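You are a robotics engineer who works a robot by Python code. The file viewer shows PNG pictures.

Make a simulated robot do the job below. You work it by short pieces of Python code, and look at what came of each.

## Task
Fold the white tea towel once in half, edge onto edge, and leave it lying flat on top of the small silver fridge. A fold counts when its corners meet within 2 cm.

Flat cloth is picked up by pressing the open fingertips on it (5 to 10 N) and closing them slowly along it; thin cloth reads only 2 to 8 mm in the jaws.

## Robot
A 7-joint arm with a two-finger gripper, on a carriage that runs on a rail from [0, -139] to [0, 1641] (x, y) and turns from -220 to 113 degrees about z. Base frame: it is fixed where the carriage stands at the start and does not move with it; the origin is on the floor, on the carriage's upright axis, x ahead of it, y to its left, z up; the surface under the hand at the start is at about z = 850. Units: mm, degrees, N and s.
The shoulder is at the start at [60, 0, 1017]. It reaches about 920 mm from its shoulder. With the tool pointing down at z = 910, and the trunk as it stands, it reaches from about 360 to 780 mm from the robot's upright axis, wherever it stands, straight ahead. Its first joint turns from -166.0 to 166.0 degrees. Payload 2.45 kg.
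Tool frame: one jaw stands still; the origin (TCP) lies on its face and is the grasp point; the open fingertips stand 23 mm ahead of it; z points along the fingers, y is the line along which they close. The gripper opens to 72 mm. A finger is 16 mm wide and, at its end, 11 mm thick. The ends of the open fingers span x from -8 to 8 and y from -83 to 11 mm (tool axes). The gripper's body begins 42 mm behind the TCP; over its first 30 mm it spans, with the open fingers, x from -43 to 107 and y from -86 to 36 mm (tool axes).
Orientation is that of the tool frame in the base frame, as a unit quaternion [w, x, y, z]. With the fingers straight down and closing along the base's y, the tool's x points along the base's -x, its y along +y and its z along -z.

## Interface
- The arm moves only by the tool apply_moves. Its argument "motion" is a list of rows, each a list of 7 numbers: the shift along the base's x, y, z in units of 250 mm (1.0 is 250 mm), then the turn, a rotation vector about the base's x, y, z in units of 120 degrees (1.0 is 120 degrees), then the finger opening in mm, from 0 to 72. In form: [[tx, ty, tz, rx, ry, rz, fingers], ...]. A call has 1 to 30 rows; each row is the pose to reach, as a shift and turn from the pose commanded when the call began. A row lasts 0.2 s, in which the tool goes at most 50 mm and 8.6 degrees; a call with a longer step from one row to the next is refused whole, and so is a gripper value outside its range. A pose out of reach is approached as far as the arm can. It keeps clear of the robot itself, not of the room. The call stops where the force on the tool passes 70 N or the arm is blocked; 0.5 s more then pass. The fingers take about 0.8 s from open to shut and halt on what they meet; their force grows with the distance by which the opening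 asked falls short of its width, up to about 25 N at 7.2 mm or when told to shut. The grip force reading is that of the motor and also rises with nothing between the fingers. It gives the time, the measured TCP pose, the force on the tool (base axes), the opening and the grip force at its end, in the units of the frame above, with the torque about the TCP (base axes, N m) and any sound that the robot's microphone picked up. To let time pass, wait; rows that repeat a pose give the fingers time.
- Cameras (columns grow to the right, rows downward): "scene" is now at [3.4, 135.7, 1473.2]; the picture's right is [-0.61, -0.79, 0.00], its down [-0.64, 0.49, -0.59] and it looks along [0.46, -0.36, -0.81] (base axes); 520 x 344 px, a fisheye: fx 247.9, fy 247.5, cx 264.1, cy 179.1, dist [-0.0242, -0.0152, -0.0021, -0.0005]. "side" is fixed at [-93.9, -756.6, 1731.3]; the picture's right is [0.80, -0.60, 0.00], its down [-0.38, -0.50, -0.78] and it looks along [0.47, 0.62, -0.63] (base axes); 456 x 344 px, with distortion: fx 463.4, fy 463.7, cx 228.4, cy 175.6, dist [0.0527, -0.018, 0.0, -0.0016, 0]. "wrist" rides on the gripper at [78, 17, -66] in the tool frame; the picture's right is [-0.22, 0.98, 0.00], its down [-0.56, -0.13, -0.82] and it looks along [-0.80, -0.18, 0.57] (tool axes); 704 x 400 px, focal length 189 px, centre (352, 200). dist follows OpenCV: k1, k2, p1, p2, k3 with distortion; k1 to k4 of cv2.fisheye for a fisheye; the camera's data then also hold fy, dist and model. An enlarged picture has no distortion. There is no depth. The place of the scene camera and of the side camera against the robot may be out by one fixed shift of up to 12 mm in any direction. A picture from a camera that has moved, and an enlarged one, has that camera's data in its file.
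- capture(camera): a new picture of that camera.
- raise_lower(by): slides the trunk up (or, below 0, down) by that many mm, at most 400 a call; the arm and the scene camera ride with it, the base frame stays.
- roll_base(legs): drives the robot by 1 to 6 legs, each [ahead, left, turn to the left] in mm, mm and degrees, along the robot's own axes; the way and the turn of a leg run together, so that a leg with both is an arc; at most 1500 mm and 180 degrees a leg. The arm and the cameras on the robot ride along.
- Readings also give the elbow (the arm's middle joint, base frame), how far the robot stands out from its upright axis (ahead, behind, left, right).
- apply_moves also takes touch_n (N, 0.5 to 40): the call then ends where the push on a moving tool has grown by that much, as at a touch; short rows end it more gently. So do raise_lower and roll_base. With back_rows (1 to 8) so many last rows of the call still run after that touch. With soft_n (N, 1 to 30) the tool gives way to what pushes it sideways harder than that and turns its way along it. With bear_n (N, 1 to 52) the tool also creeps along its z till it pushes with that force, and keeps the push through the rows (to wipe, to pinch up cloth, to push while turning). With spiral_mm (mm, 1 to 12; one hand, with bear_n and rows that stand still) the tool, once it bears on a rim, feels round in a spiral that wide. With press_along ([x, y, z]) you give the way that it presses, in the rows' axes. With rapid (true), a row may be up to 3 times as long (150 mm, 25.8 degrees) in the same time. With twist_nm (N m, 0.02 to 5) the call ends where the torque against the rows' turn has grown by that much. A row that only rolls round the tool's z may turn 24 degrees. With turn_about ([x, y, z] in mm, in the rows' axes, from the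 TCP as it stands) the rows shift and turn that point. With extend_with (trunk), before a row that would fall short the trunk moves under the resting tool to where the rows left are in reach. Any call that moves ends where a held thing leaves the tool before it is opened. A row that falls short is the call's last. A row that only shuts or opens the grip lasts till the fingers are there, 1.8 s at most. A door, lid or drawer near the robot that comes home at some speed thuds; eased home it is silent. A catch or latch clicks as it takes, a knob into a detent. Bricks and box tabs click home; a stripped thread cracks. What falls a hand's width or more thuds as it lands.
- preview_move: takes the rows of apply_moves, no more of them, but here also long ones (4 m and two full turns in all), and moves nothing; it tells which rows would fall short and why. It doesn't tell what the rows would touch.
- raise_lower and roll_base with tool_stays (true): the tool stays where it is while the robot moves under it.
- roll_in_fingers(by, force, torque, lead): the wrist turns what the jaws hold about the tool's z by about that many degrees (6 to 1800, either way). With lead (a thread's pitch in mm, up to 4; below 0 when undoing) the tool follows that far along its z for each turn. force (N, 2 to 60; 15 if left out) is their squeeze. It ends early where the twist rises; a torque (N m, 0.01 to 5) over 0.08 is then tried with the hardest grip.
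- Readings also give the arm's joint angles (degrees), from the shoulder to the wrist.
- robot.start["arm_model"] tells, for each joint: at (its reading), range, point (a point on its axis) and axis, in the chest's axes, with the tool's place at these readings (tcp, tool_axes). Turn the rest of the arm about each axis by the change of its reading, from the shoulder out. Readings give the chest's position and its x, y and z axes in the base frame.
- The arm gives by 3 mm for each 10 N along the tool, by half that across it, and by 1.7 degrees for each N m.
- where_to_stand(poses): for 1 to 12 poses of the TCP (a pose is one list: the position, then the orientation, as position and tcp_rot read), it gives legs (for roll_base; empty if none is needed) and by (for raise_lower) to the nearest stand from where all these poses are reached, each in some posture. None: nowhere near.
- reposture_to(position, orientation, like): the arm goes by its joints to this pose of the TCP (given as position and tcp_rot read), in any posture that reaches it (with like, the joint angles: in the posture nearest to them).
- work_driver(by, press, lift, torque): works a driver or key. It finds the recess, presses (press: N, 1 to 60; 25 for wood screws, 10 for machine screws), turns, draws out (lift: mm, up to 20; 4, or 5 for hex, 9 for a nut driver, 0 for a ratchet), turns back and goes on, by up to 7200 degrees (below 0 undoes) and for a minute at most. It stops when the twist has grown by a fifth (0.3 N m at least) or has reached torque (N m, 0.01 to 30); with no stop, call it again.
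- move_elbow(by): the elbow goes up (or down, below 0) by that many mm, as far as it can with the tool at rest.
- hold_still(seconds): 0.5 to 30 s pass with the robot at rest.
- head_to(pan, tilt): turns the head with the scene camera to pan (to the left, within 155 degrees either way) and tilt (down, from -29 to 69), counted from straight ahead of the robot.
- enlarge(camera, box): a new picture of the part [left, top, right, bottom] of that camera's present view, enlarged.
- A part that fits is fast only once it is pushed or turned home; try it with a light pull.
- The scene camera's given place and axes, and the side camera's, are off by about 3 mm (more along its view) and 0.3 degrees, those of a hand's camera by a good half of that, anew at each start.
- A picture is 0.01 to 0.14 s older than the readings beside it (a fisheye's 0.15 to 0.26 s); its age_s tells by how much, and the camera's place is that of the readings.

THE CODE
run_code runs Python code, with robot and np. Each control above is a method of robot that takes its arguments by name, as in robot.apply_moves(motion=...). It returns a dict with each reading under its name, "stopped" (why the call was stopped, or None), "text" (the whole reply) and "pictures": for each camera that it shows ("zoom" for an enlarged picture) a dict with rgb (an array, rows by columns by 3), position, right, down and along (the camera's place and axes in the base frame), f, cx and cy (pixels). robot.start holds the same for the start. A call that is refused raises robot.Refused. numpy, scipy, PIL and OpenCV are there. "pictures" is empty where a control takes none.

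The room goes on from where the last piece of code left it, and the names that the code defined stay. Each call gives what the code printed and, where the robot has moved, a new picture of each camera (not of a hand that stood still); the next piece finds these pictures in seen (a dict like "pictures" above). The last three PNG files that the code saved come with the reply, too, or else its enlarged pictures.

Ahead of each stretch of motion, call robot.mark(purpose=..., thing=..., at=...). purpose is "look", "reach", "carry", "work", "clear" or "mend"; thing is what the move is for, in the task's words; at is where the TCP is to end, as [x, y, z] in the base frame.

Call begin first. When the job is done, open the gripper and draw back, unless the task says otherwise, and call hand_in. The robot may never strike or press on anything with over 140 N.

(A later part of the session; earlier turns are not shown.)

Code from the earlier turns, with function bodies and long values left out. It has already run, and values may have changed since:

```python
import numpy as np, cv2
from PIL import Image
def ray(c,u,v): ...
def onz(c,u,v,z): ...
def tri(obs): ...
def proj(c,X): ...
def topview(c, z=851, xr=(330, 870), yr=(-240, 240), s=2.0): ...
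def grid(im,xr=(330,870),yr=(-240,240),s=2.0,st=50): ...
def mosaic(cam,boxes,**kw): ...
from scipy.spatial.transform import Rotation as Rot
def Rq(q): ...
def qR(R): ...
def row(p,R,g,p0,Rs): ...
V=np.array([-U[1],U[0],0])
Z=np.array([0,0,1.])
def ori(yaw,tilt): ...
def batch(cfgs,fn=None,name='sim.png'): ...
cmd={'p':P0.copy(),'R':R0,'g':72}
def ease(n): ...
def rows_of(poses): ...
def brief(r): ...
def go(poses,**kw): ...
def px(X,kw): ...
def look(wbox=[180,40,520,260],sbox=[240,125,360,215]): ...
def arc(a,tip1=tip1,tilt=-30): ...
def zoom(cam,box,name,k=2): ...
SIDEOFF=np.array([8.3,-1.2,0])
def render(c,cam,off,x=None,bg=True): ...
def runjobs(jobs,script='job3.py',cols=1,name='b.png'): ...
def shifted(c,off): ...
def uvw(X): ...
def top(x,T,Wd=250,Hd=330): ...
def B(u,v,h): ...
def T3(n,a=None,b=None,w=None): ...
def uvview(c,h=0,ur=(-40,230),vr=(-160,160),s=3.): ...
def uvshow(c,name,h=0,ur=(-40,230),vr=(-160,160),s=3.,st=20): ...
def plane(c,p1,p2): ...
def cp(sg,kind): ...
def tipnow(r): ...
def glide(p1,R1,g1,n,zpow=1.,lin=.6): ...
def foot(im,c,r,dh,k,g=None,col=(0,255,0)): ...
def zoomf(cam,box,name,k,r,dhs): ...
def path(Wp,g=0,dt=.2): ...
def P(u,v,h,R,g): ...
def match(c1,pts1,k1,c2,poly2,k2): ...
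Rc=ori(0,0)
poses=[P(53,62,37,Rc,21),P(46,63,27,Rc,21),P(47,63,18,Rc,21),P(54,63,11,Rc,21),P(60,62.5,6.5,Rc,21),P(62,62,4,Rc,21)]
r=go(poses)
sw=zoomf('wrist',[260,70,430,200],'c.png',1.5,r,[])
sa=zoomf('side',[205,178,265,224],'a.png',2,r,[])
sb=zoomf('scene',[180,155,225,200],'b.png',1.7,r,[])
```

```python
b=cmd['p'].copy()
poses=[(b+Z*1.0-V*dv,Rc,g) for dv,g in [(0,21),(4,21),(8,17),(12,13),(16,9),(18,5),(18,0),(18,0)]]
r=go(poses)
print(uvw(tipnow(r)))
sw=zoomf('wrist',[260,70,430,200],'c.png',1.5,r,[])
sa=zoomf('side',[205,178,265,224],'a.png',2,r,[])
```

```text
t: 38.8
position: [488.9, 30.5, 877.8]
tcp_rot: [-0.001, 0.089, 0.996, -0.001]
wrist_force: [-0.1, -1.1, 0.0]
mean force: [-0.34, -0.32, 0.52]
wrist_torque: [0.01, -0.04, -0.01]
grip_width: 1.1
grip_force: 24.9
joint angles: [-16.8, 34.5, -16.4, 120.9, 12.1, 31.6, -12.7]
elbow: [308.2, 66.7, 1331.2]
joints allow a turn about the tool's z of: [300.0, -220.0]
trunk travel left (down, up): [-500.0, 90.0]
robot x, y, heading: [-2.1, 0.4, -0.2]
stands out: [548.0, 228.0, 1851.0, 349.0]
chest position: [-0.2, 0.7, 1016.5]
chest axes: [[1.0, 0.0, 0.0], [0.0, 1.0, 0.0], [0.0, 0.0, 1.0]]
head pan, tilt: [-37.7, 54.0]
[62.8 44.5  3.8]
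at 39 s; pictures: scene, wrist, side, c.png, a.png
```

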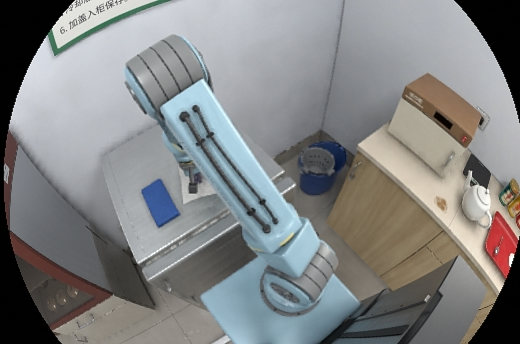

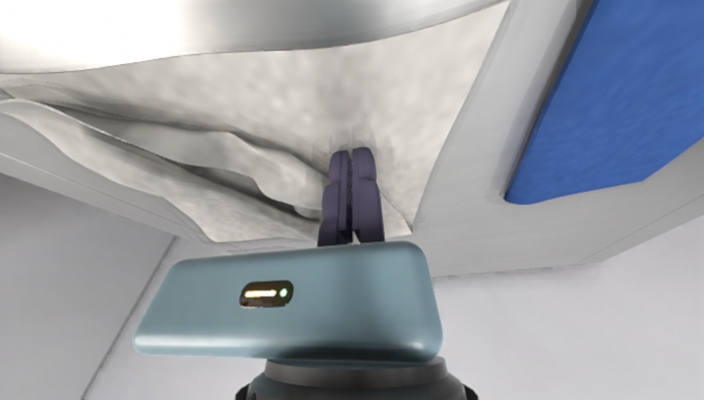

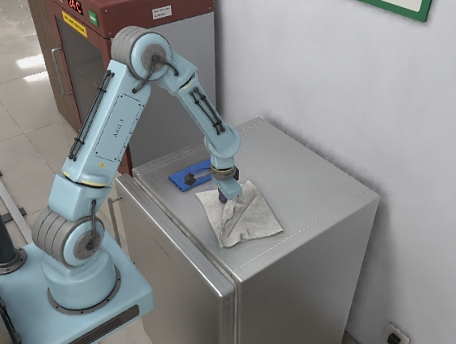

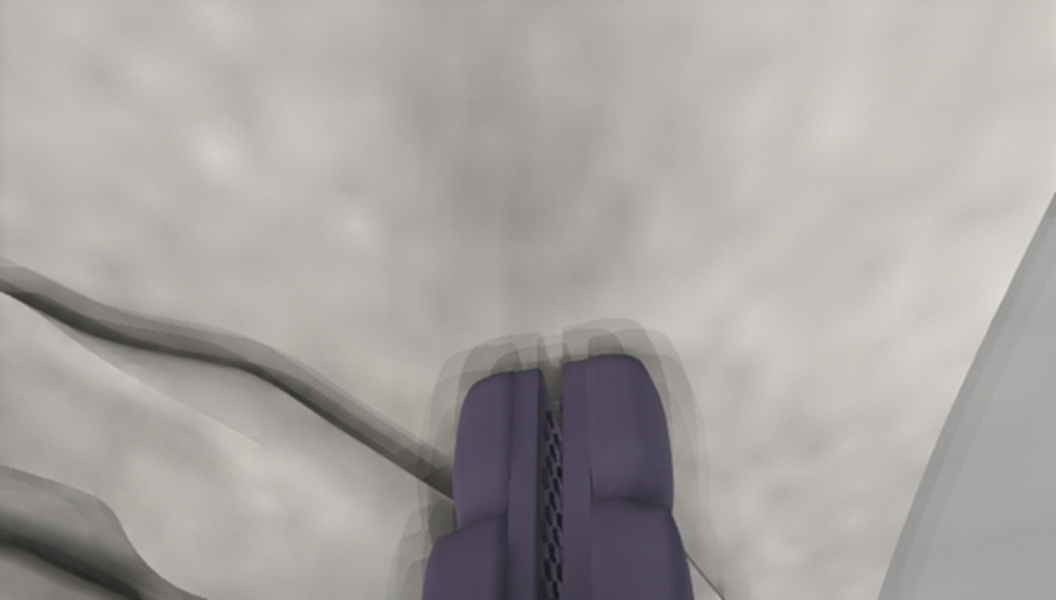

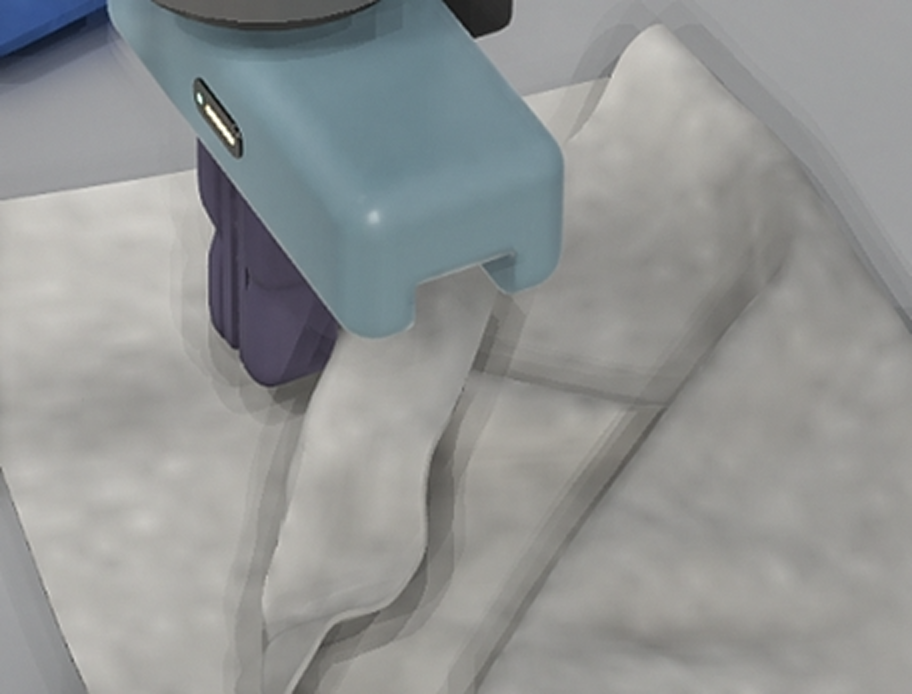

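```python
cmd['p']=np.array(r['position'],float)
poses=path([[0,62.8,44.5,3.8,0,0],[.4,60,48,15,-5,0],[.8,55,58,28,-17,0],[1.0,53,62,31,-22,0]])
robot.mark(purpose='work',thing='left corner of the white tea towel',at=[float(v) for v in B(8,106,8)+Z*23])
r=go(poses)
print(uvw(tipnow(r)))
sw=zoomf('wrist',[210,40,470,220],'c.png',1.5,r,[])
sa=zoomf('side',[185,160,305,260],'a.png',2,r,[])
sb=zoomf('scene',[170,145,230,205],'b.png',1.7,r,[])
```

```text
t: 40.3
position: [481.6, 48.4, 904.8]
tcp_rot: [0.001, 0.279, 0.96, 0.0]
wrist_force: [-0.8, -0.1, -0.7]
wrist_torque: [0.0, -0.03, 0.03]
grip_width: 1.1
grip_force: 24.9
joint angles: [-26.0, 31.8, -24.8, 121.4, 15.3, 36.7, 6.2]
elbow: [284.7, 94.2, 1342.2]
joints allow a turn about the tool's z of: [280.0, -250.0]
trunk travel left (down, up): [-500.0, 90.0]
robot x, y, heading: [-2.1, 0.4, -0.2]
stands out: [541.0, 228.0, 1851.0, 349.0]
chest position: [-0.2, 0.7, 1016.5]
chest axes: [[1.0, 0.0, 0.0], [0.0, 1.0, 0.0], [0.0, 0.0, 1.0]]
head pan, tilt: [-37.7, 54.0]
[52.5 60.9 30.8]
at 41 s; pictures: scene, wrist, side, c.png, a.png, b.png
```

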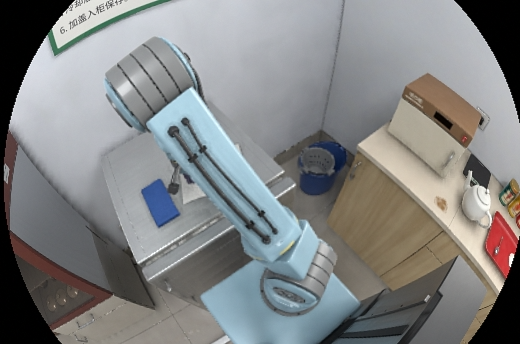

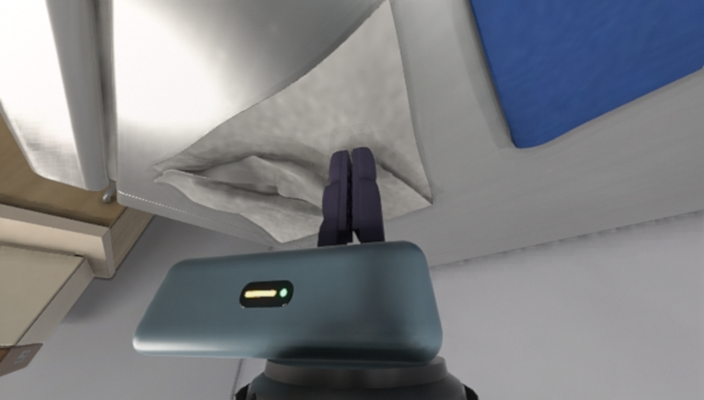

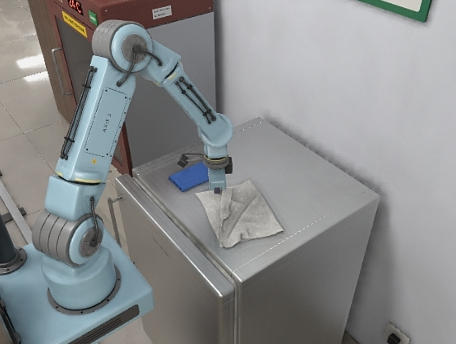

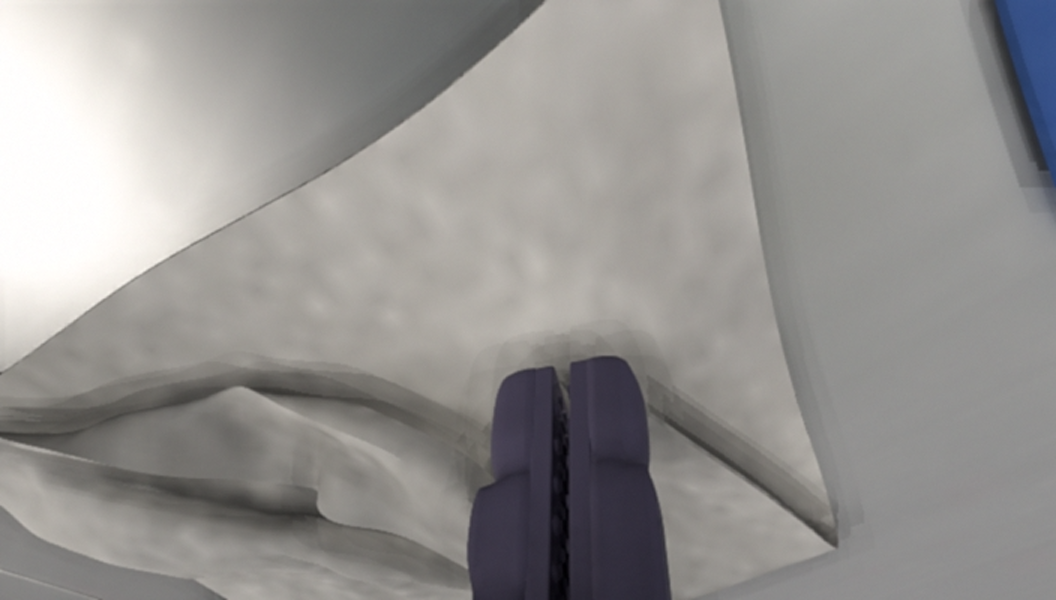

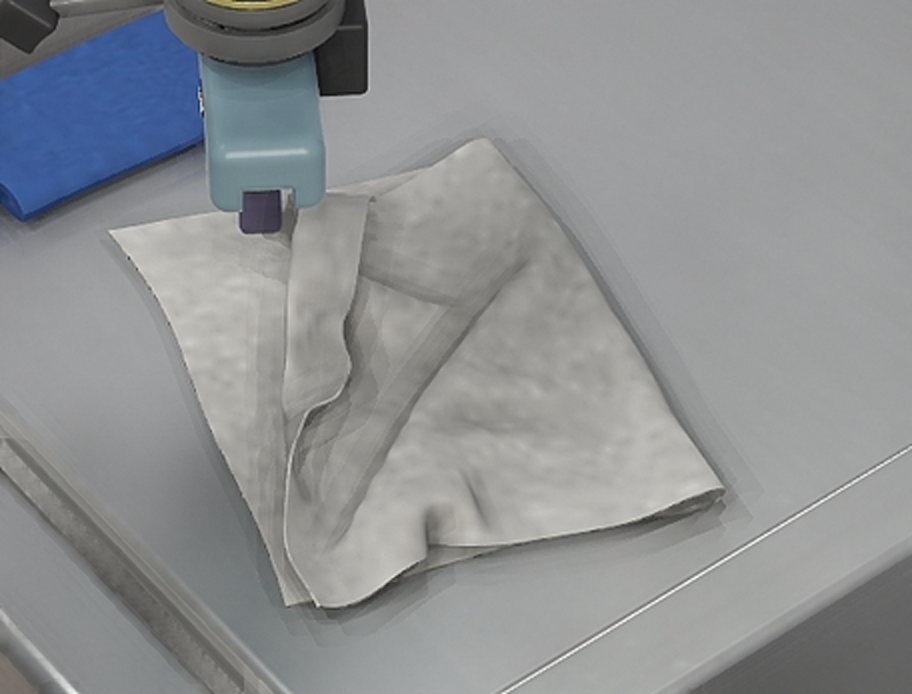

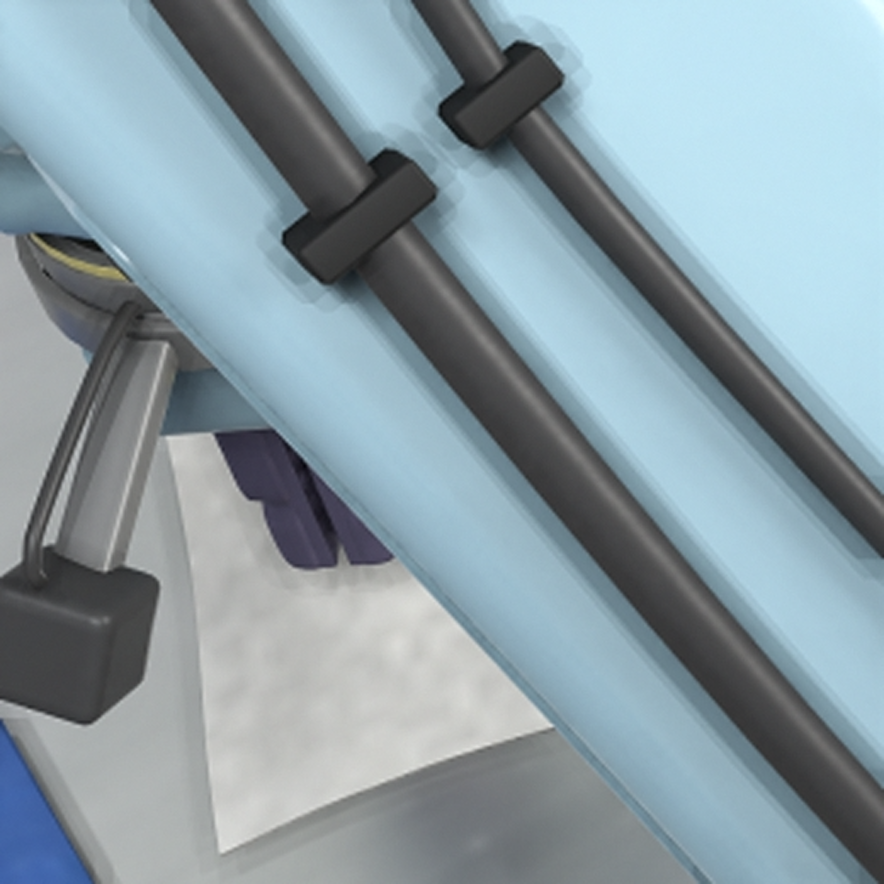

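```python
sa=zoomf('side',[200,172,255,214],'a.png',2,r,[0])
s1=shifted(robot.enlarge(camera='side',box=[185,165,300,255])['pictures']['zoom'],SIDEOFF)
uvshow(s1,'v1.png',h=1,ur=(-60,220));
sw=zoomf('wrist',[300,120,420,220],'c.png',1.5,r,[])
```

```text
at 41 s; pictures: a.png, v1.png, c.png
```

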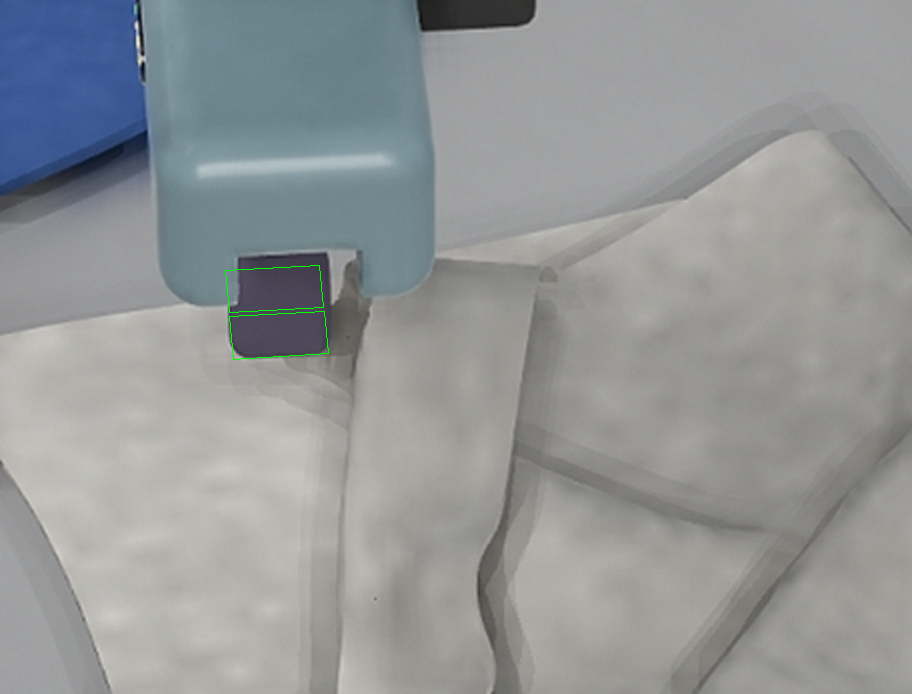

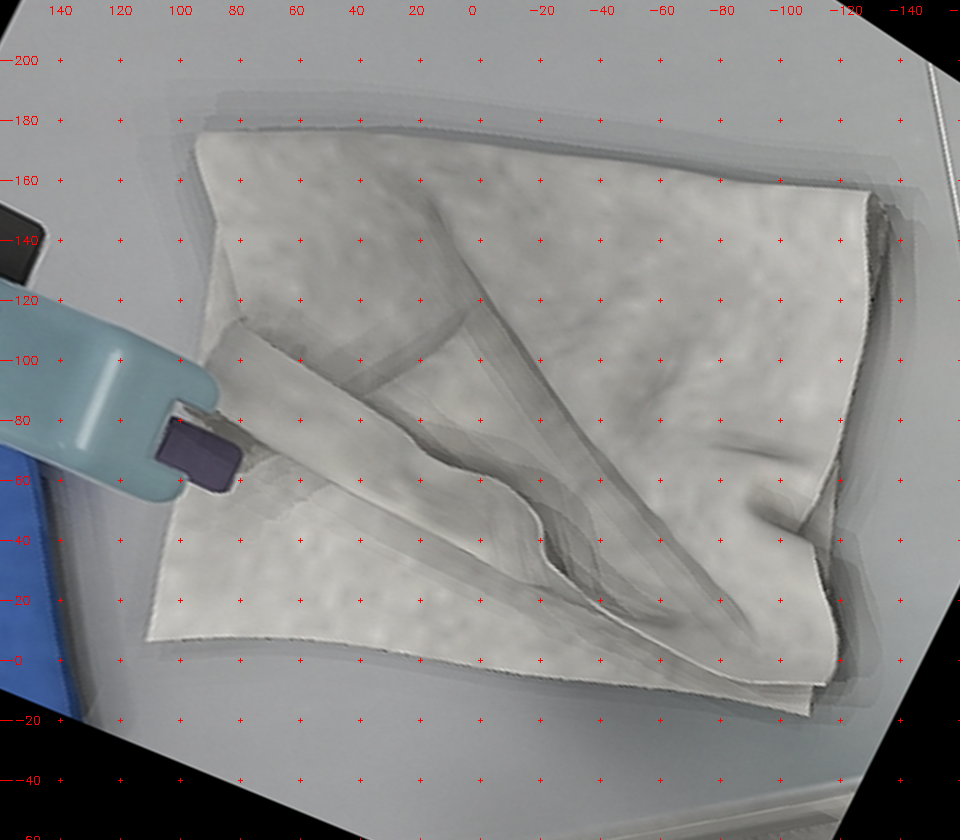

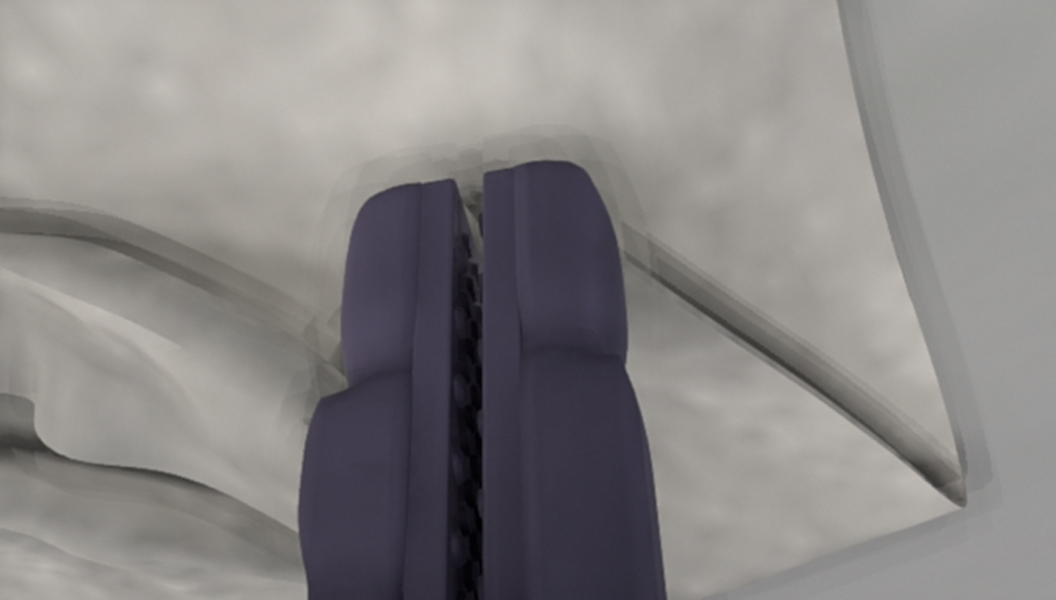

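```python
cmd['p']=np.array(r['position'],float)
poses=path([[0,52.5,61,30.8,-22,0],[.4,48,69,38,-33,0],[1.0,33,88,41,-56,0],[1.6,16,100,31,-77,0],[1.8,13,102,27,-81,0]])
print(robot.preview_move(motion=rows_of(poses))['text'])
r=go(poses)
print(uvw(tipnow(r)))
sw=zoomf('wrist',[150,20,550,240],'c.png',1.5,r,[])
sa=zoomf('side',[175,160,295,260],'a.png',2,r,[])
s1=shifted(robot.enlarge(camera='side',box=[175,165,300,255])['pictures']['zoom'],SIDEOFF)
uvshow(s1,'v1.png',h=1,ur=(-60,220));
```

```text
every row is in reach
t: 42.8
position: [451.8, 96.3, 900.7]
tcp_rot: [0.001, 0.715, 0.699, -0.002]
wrist_force: [-0.4, -0.3, -0.4]
wrist_torque: [-0.01, 0.04, 0.03]
grip_width: 0.2
grip_force: 25.0
joint angles: [-46.0, 34.7, -41.1, 125.7, 31.2, 39.4, 55.3]
elbow: [255.5, 164.7, 1333.1]
joints allow a turn about the tool's z of: [210.0, -320.0]
trunk travel left (down, up): [-500.0, 90.0]
robot x, y, heading: [-2.1, 0.4, -0.2]
stands out: [514.0, 228.0, 1851.0, 349.0]
chest position: [-0.2, 0.9, 1016.5]
chest axes: [[1.0, 0.0, 0.0], [0.0, 1.0, -0.0002], [0.0, 0.0002, 1.0]]
head pan, tilt: [-37.7, 54.0]
[ 14.5 102.5  26.7]
at 43 s; pictures: scene, wrist, side, c.png, a.png, v1.png
```

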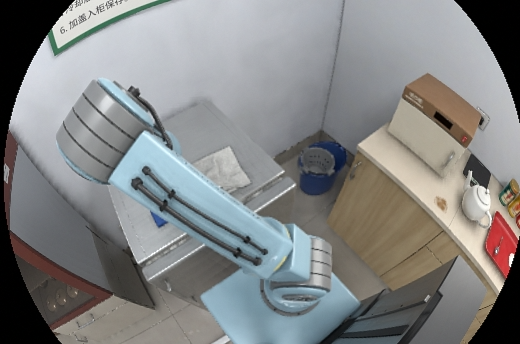

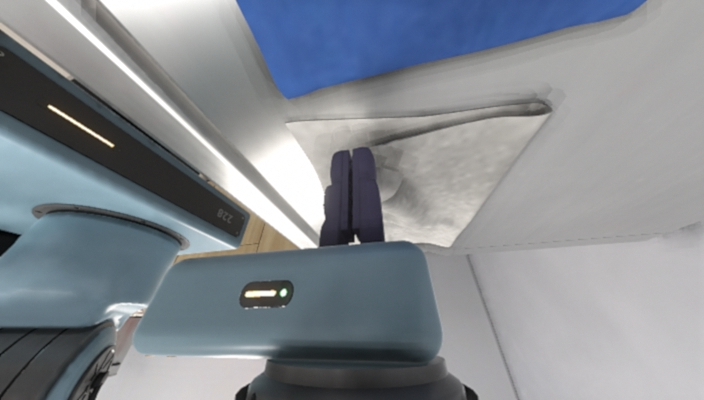

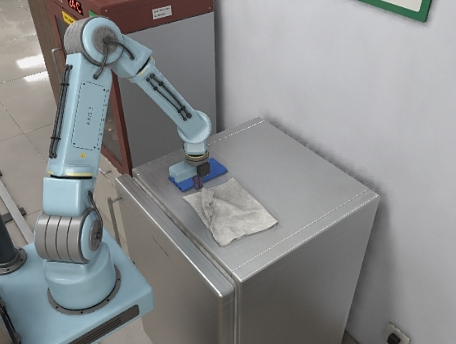

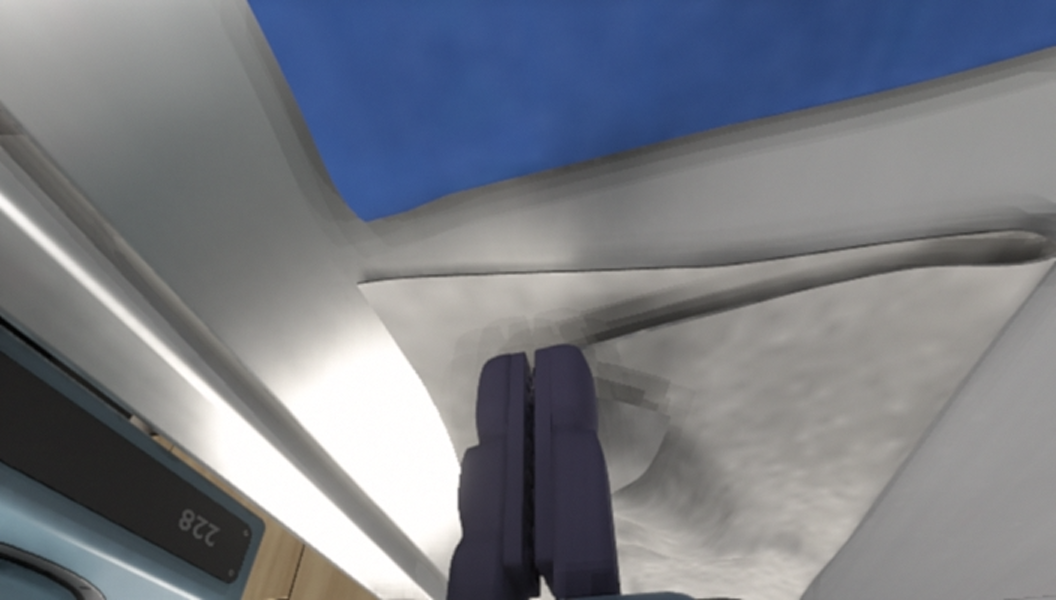

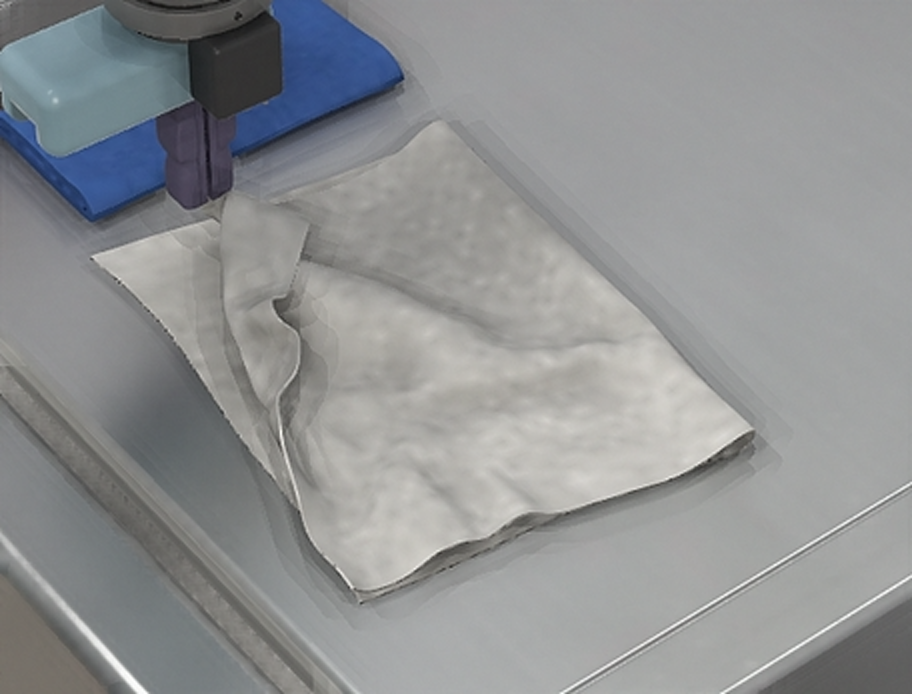

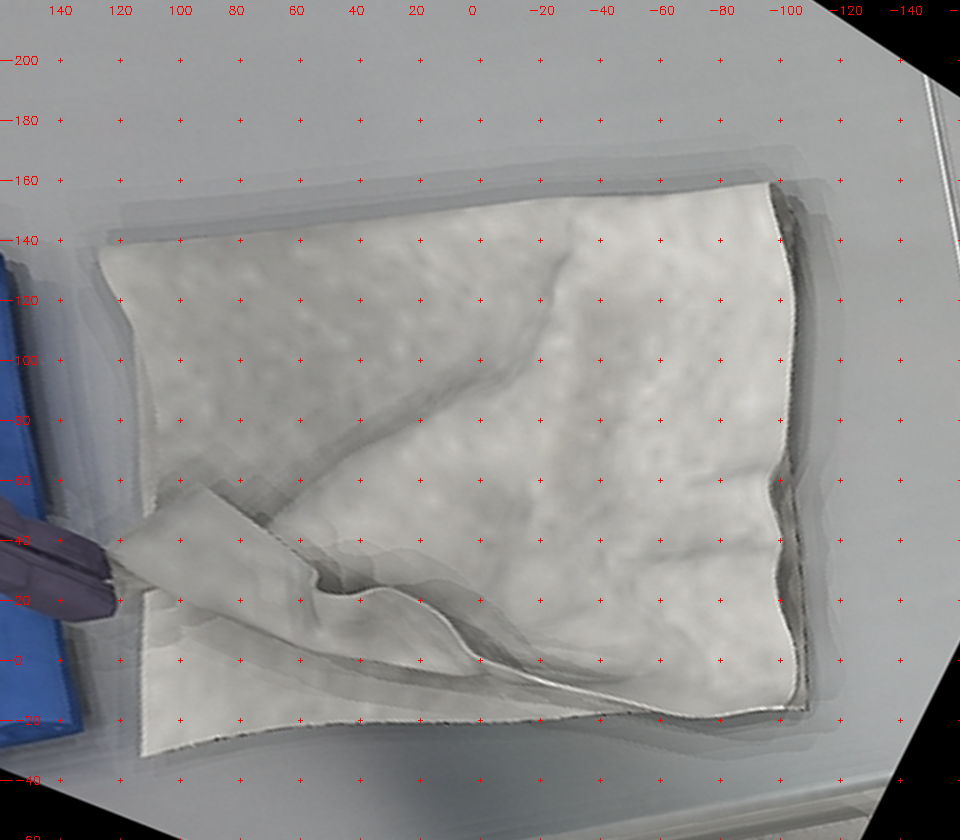

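```python
sa=zoomf('side',[185,175,240,217],'a.png',2,r,[])
sw=zoomf('wrist',[300,115,440,225],'c.png',1.5,r,[])
sb=zoomf('scene',[140,135,260,235],'b.png',1.7,r,[])
```

```text
at 43 s; pictures: a.png, c.png, b.png
```

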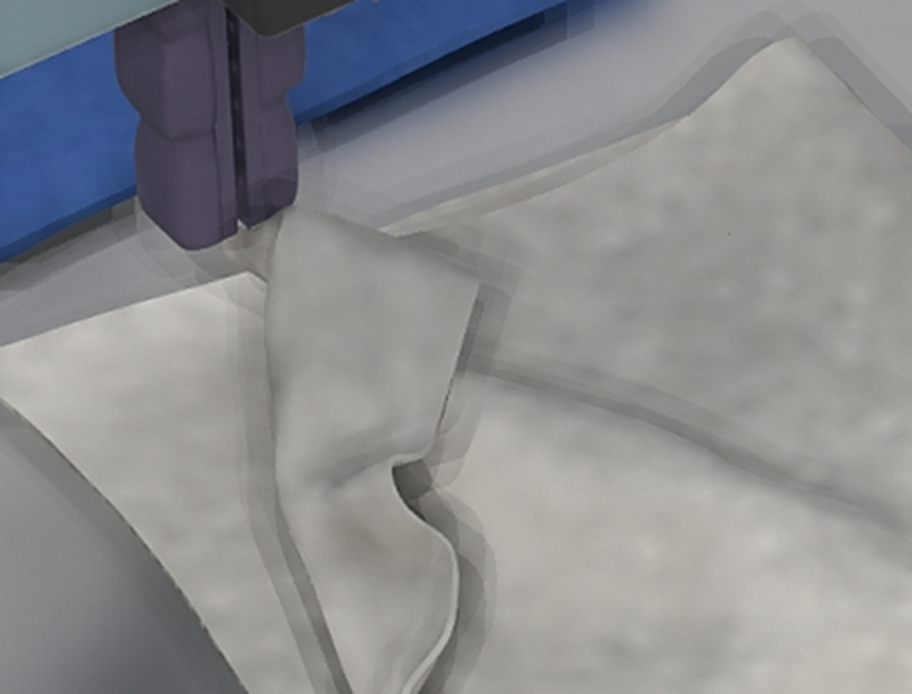

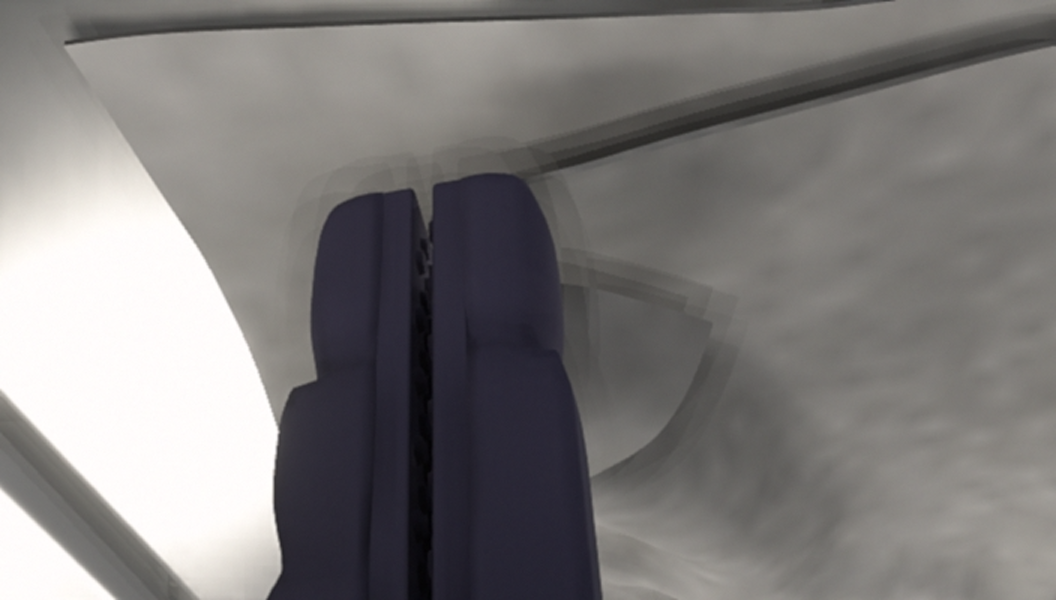

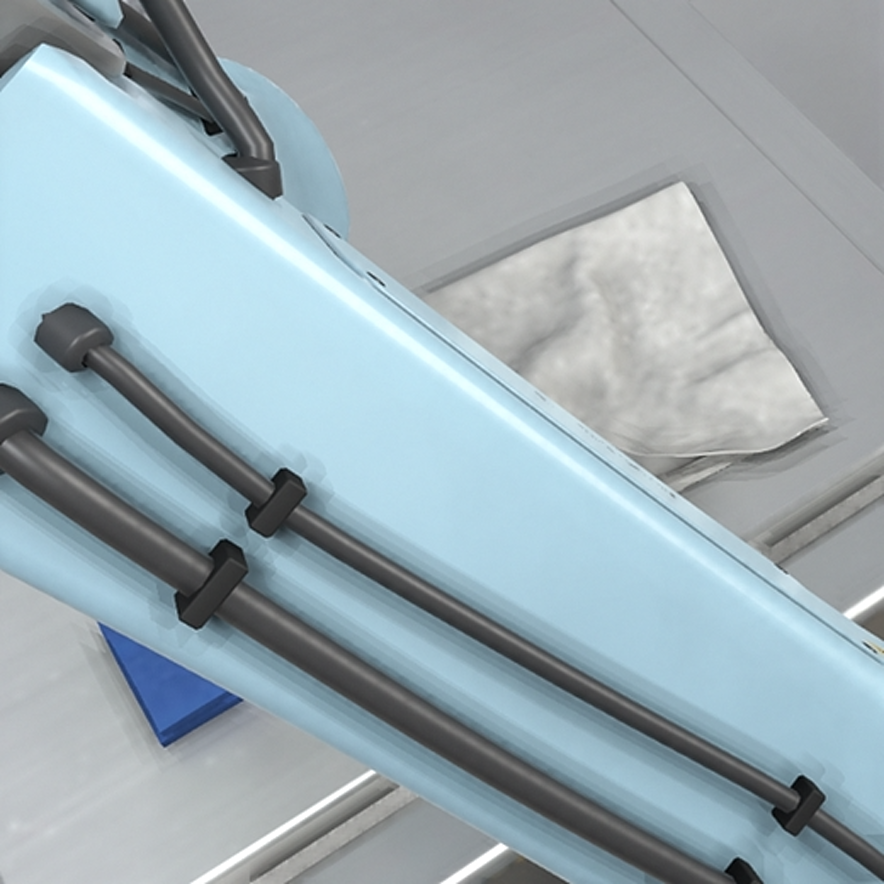

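```python
Xc=T3 and None
sa_,sw_=sa,sw
X,e=tri([(sa,480/2,285/2),(sw,711/1.5,323/1.5)]);print('corner',uvw(X),e)
cmd['p']=np.array(r['position'],float)
Rr=ori(-81,0)
poses=[P(14.5,103.5,26,Rr,10),P(14.5,105,28,Rr,20),P(17,106,42,ori(-83,2),22),P(32,102,56,ori(-86,8),22),P(52,95,60,ori(-89,15),22),P(68,88,56,ori(-90,22),22),P(76,85,50,ori(-90,27),22),P(78,84,48,ori(-90,30),22)]
print(robot.preview_move(motion=rows_of(poses))['text'])
for tl in [30,40,45]:
    print(tl,robot.preview_move(motion=rows_of([P(55,80,8,ori(-90,tl),22)]))['text'])
for tl in [-10,-20,-25]:
    print(tl,robot.preview_move(motion=rows_of([P(-20,110,8,ori(-90,tl),22)]))['text'])
```

```text
corner [50.4 73.8 16.3] [np.float64(0.5), np.float64(0.5)]
every row is in reach
30 every row is in reach
40 every row is in reach
45 every row is in reach
-10 every row is in reach
-20 every row is in reach
-25 every row is in reach
at 43 s; pictures: scene, wrist, side
```

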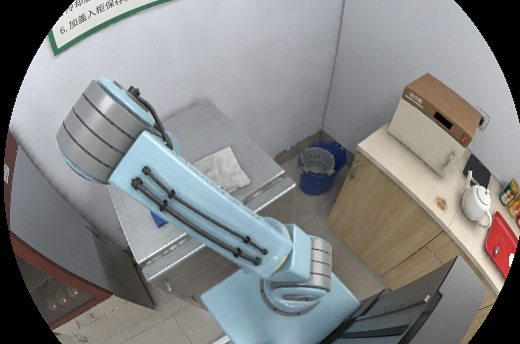

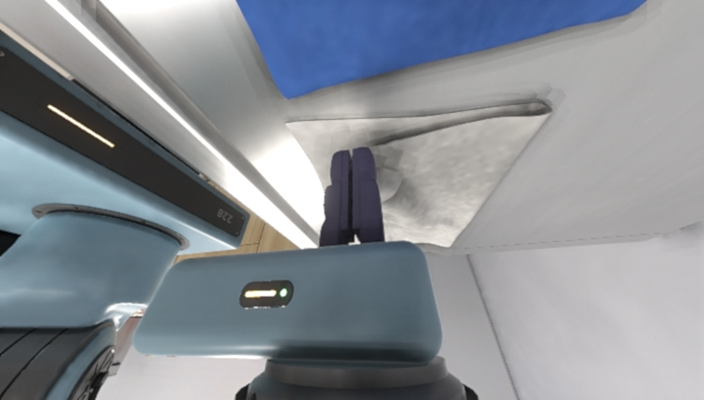

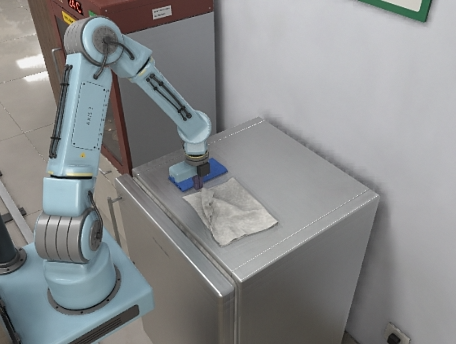

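```python
robot.mark(purpose='mend',thing='left corner of the white tea towel',at=[float(v) for v in P(50,74,8,ori(-90,35),22)[0]])
r=go(poses)
print(uvw(tipnow(r)))
sw=zoomf('wrist',[170,20,470,220],'c.png',1.5,r,[])
sa=zoomf('side',[180,170,250,225],'a.png',2,r,[])
s1=shifted(robot.enlarge(camera='side',box=[175,165,300,255])['pictures']['zoom'],SIDEOFF)
uvshow(s1,'v1.png',h=1,ur=(-60,220));
```

```text
t: 45.1
position: [521.6, 64.5, 918.5]
tcp_rot: [-0.198, 0.744, 0.616, -0.166]
wrist_force: [-0.5, -0.5, 0.1]
wrist_torque: [-0.01, -0.04, 0.01]
grip_width: 22.2
grip_force: 0.1
joint angles: [-28.7, 48.9, -37.7, 94.3, 1.6, 94.9, 51.2]
elbow: [356.2, 137.9, 1263.0]
joints allow a turn about the tool's z of: [200.0, -280.0]
trunk travel left (down, up): [-500.0, 90.0]
robot x, y, heading: [-2.1, 0.4, -0.2]
stands out: [677.0, 228.0, 1851.0, 349.0]
chest position: [-0.4, 0.7, 1016.5]
chest axes: [[1.0, 0.0, 0.0002], [0.0, 1.0, 0.0], [-0.0002, 0.0, 1.0]]
head pan, tilt: [-37.7, 54.0]
[77.4 83.9 47.6]
at 45 s; pictures: scene, wrist, side, c.png, a.png, v1.png
```

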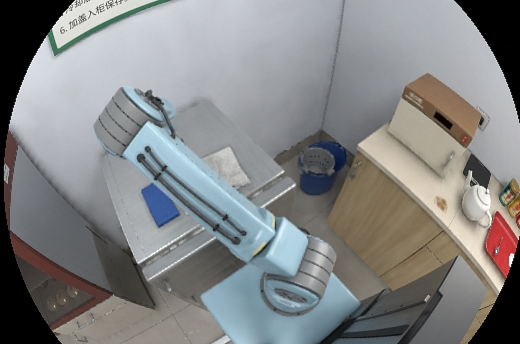

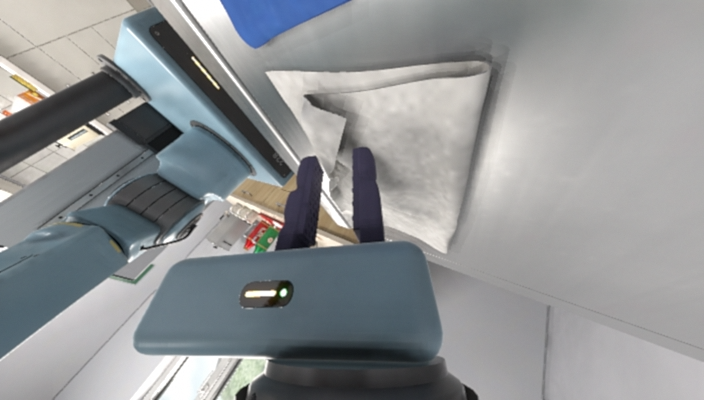

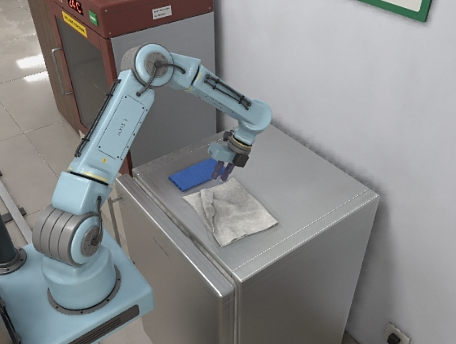

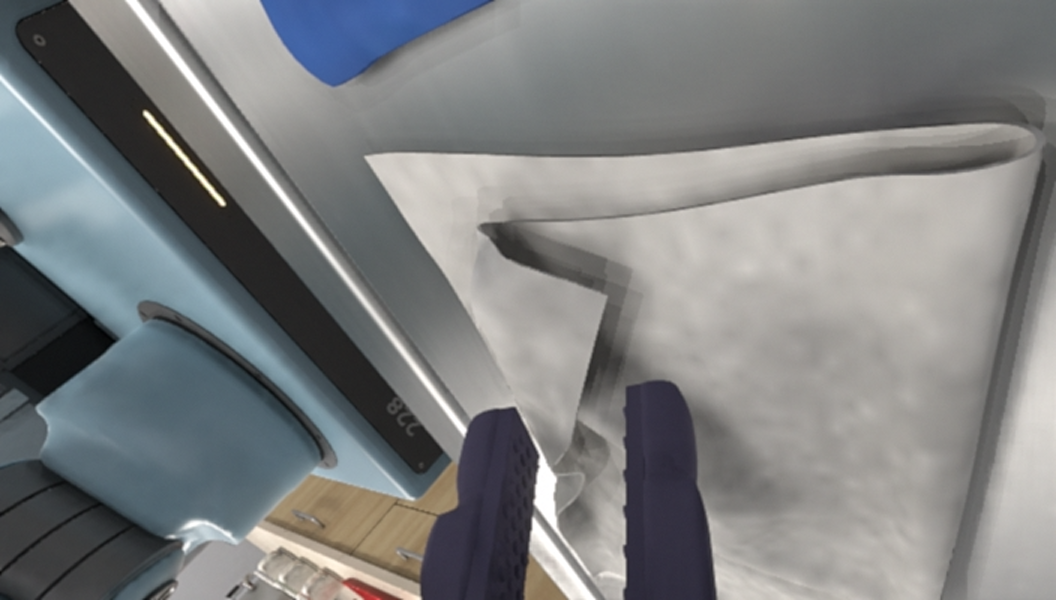

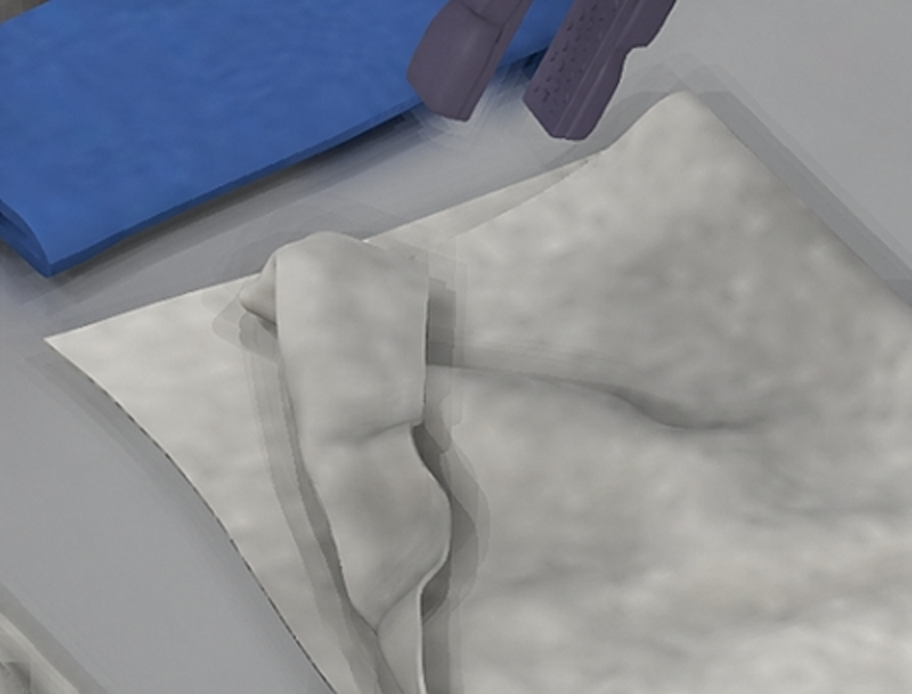

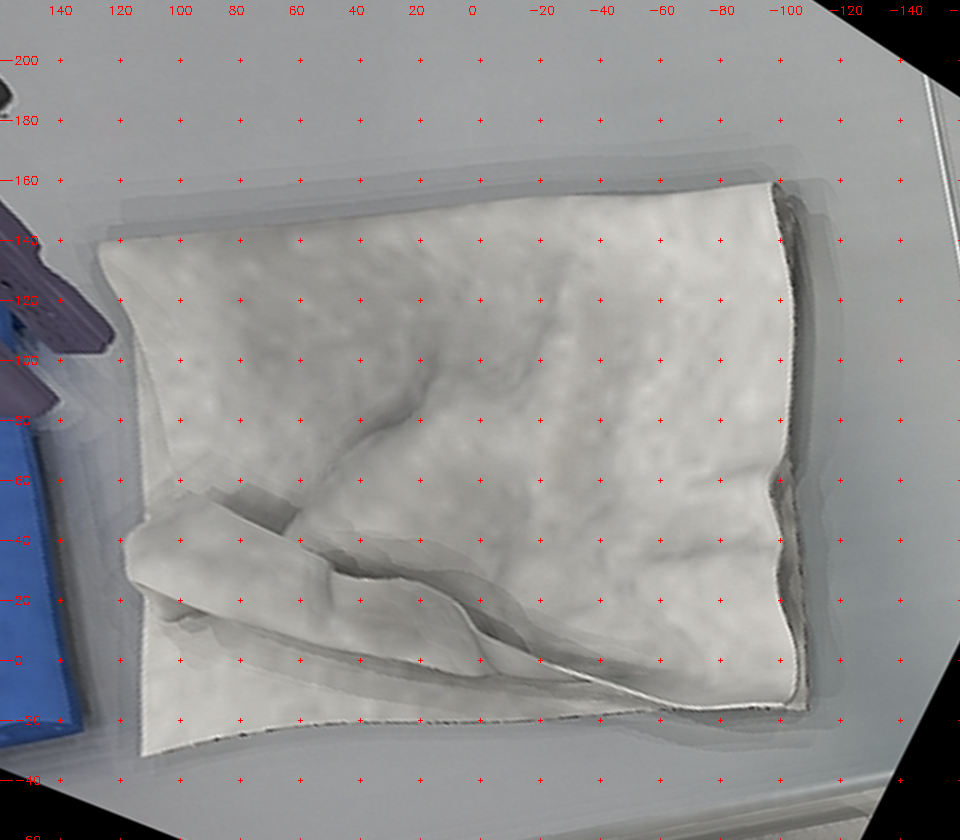

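```python
sw=zoomf('wrist',[285,75,385,175],'c.png',1.5,r,[])
sa=zoomf('side',[192,180,232,212],'a.png',2,r,[])
```

```text
at 45 s; pictures: c.png, a.png
```

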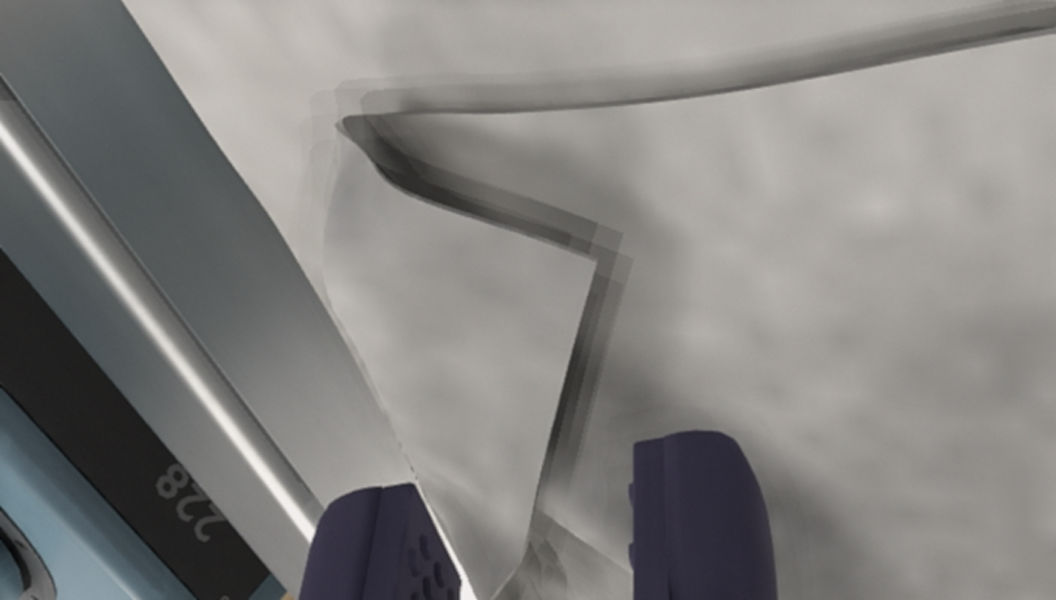

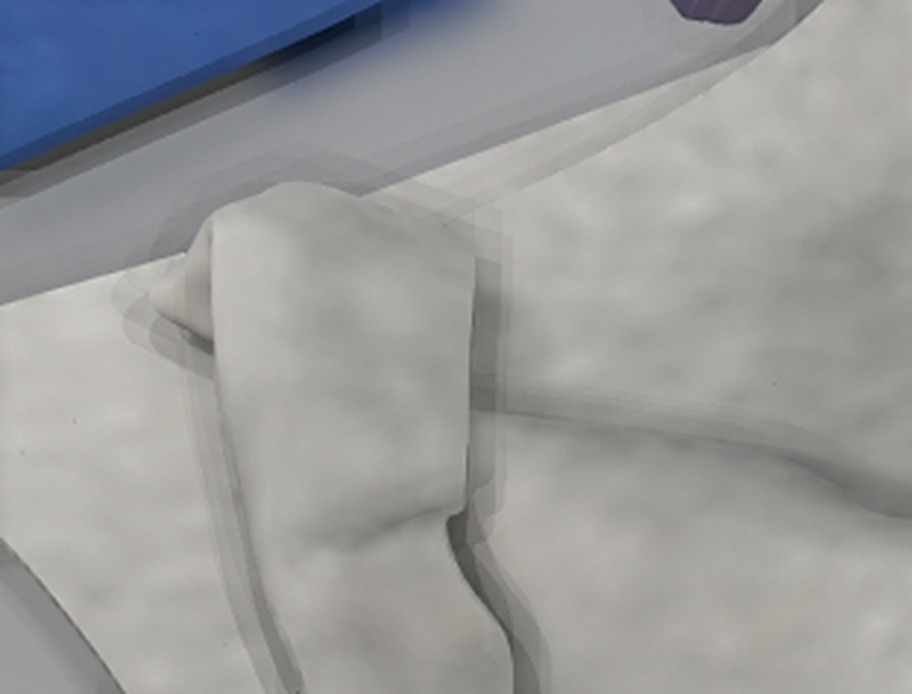

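```python
T3('corner',(475,243),None,(598,262))
T3('fold',(148,298),None,(338,124))
T3('kink',(464,510),None,(527,555))
print('side edge');match(sw,[(530,238),(450,212),(400,188),(370,158)],1.5,sa,[(475,243),(400,210),(360,195),(320,183),(285,182),(250,193),(215,212),(190,250)],2)
print('far edge');match(sw,[(588,305),(575,360),(555,440)],1.5,sa,[(475,243),(471,350),(467,450),(464,510)],2)
print('top side edge',[uvw(onz(sw,a/1.5,b/1.5,855)) for a,b in [(450,112),(600,107),(800,80)]])
print('nl',uvw(onz(seen['wrist'],266,71,851.5)))
```

```text
corner [485.4  71.5 862. ] uvh [52.1 84.2 11. ] [0.8, 0.8]
fold [447.3  91.8 857.7] uvh [10.9 97.3  6.7] [1.3, 1.3]
kink [449.6  23.3 869. ] uvh [25.6 30.4 18. ] [0.9, 0.9]
side edge
(530, 238) [425. 221.] [46.  88.5 14.1] 0.0
(450, 212) [355. 193.] [38.3 93.6 18. ] 0.0
(400, 188) [307. 183.] [33.  97.  19.3] 0.0
(370, 158) [270. 187.] [28.7 99.8 18.1] 0.0
far edge
(588, 305) [472. 325.] [46.  74.1  7.1] 0.0
(575, 360) [470. 373.] [41.4 64.9  7.9] 0.0
(555, 440) [467. 445.] [34.2 50.2  9.9] 0.0
top side edge [array([30.3, 97.7,  4. ]), array([53.6, 99.4,  4. ]), array([ 79.6, 103.3,   4. ])]
nl [-26.5 112.2   0.5]
at 45 s; pictures: none, as the robot has not moved
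```

```python
def ori2(yaw,tilt):
    R=ori(yaw,0);n=R.apply([0,1,0]);return Rot.from_rotvec(np.cross(Z,n)*tilt,degrees=True)*R
assert (ori2(-90,30)*ori(-90,30).inv()).magnitude()<1e-6
nn=np.array([.866,.5]);tt=np.array([-.5,.866])
def PN(n,t,h,R,g): q=n*nn+t*tt; return P(q[0],q[1],h,R,g)
cmd['p']=np.array(r['position'],float)
Rs=ori2(-60,30)
poses=[P(76,87,44,ori2(-84,30),28),P(72,91,37,ori2(-76,30),28),P(67,94,29,ori2(-68,30),28),PN(101,52,20,ori2(-62,30),28),PN(97,52,12,Rs,28),PN(94,52,9,Rs,28)]
print(robot.preview_move(motion=rows_of(poses))['text'])
r=go(poses)
q=uvw(tipnow(r));print(q,q[:2]@nn,q[:2]@tt)
sw=zoomf('wrist',[270,80,420,200],'c.png',1.5,r,[])
sa=zoomf('side',[190,172,240,212],'a.png',2,r,[])
```

```text
every row is in reach
t: 46.6
position: [499.6, 82.8, 879.1]
tcp_rot: [-0.15, 0.558, 0.789, -0.209]
wrist_force: [0.8, 0.1, 1.2]
wrist_torque: [-0.03, -0.01, -0.01]
grip_width: 28.0
grip_force: 0.1
joint angles: [-33.6, 49.9, -32.6, 98.5, -4.8, 81.3, 40.2]
elbow: [348.3, 166.8, 1254.7]
joints allow a turn about the tool's z of: [230.0, -260.0]
trunk travel left (down, up): [-500.0, 90.0]
robot x, y, heading: [-2.1, 0.4, -0.2]
stands out: [648.0, 228.0, 1851.0, 349.0]
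chest position: [-0.2, 0.7, 1016.5]
chest axes: [[1.0, 0.0, 0.0], [0.0, 1.0, 0.0], [0.0, 0.0, 1.0]]
head pan, tilt: [-37.7, 54.0]
[54.  92.3  8.1] 92.94008456879587 52.95370590657399
at 47 s; pictures: scene, wrist, side, c.png, a.png
```

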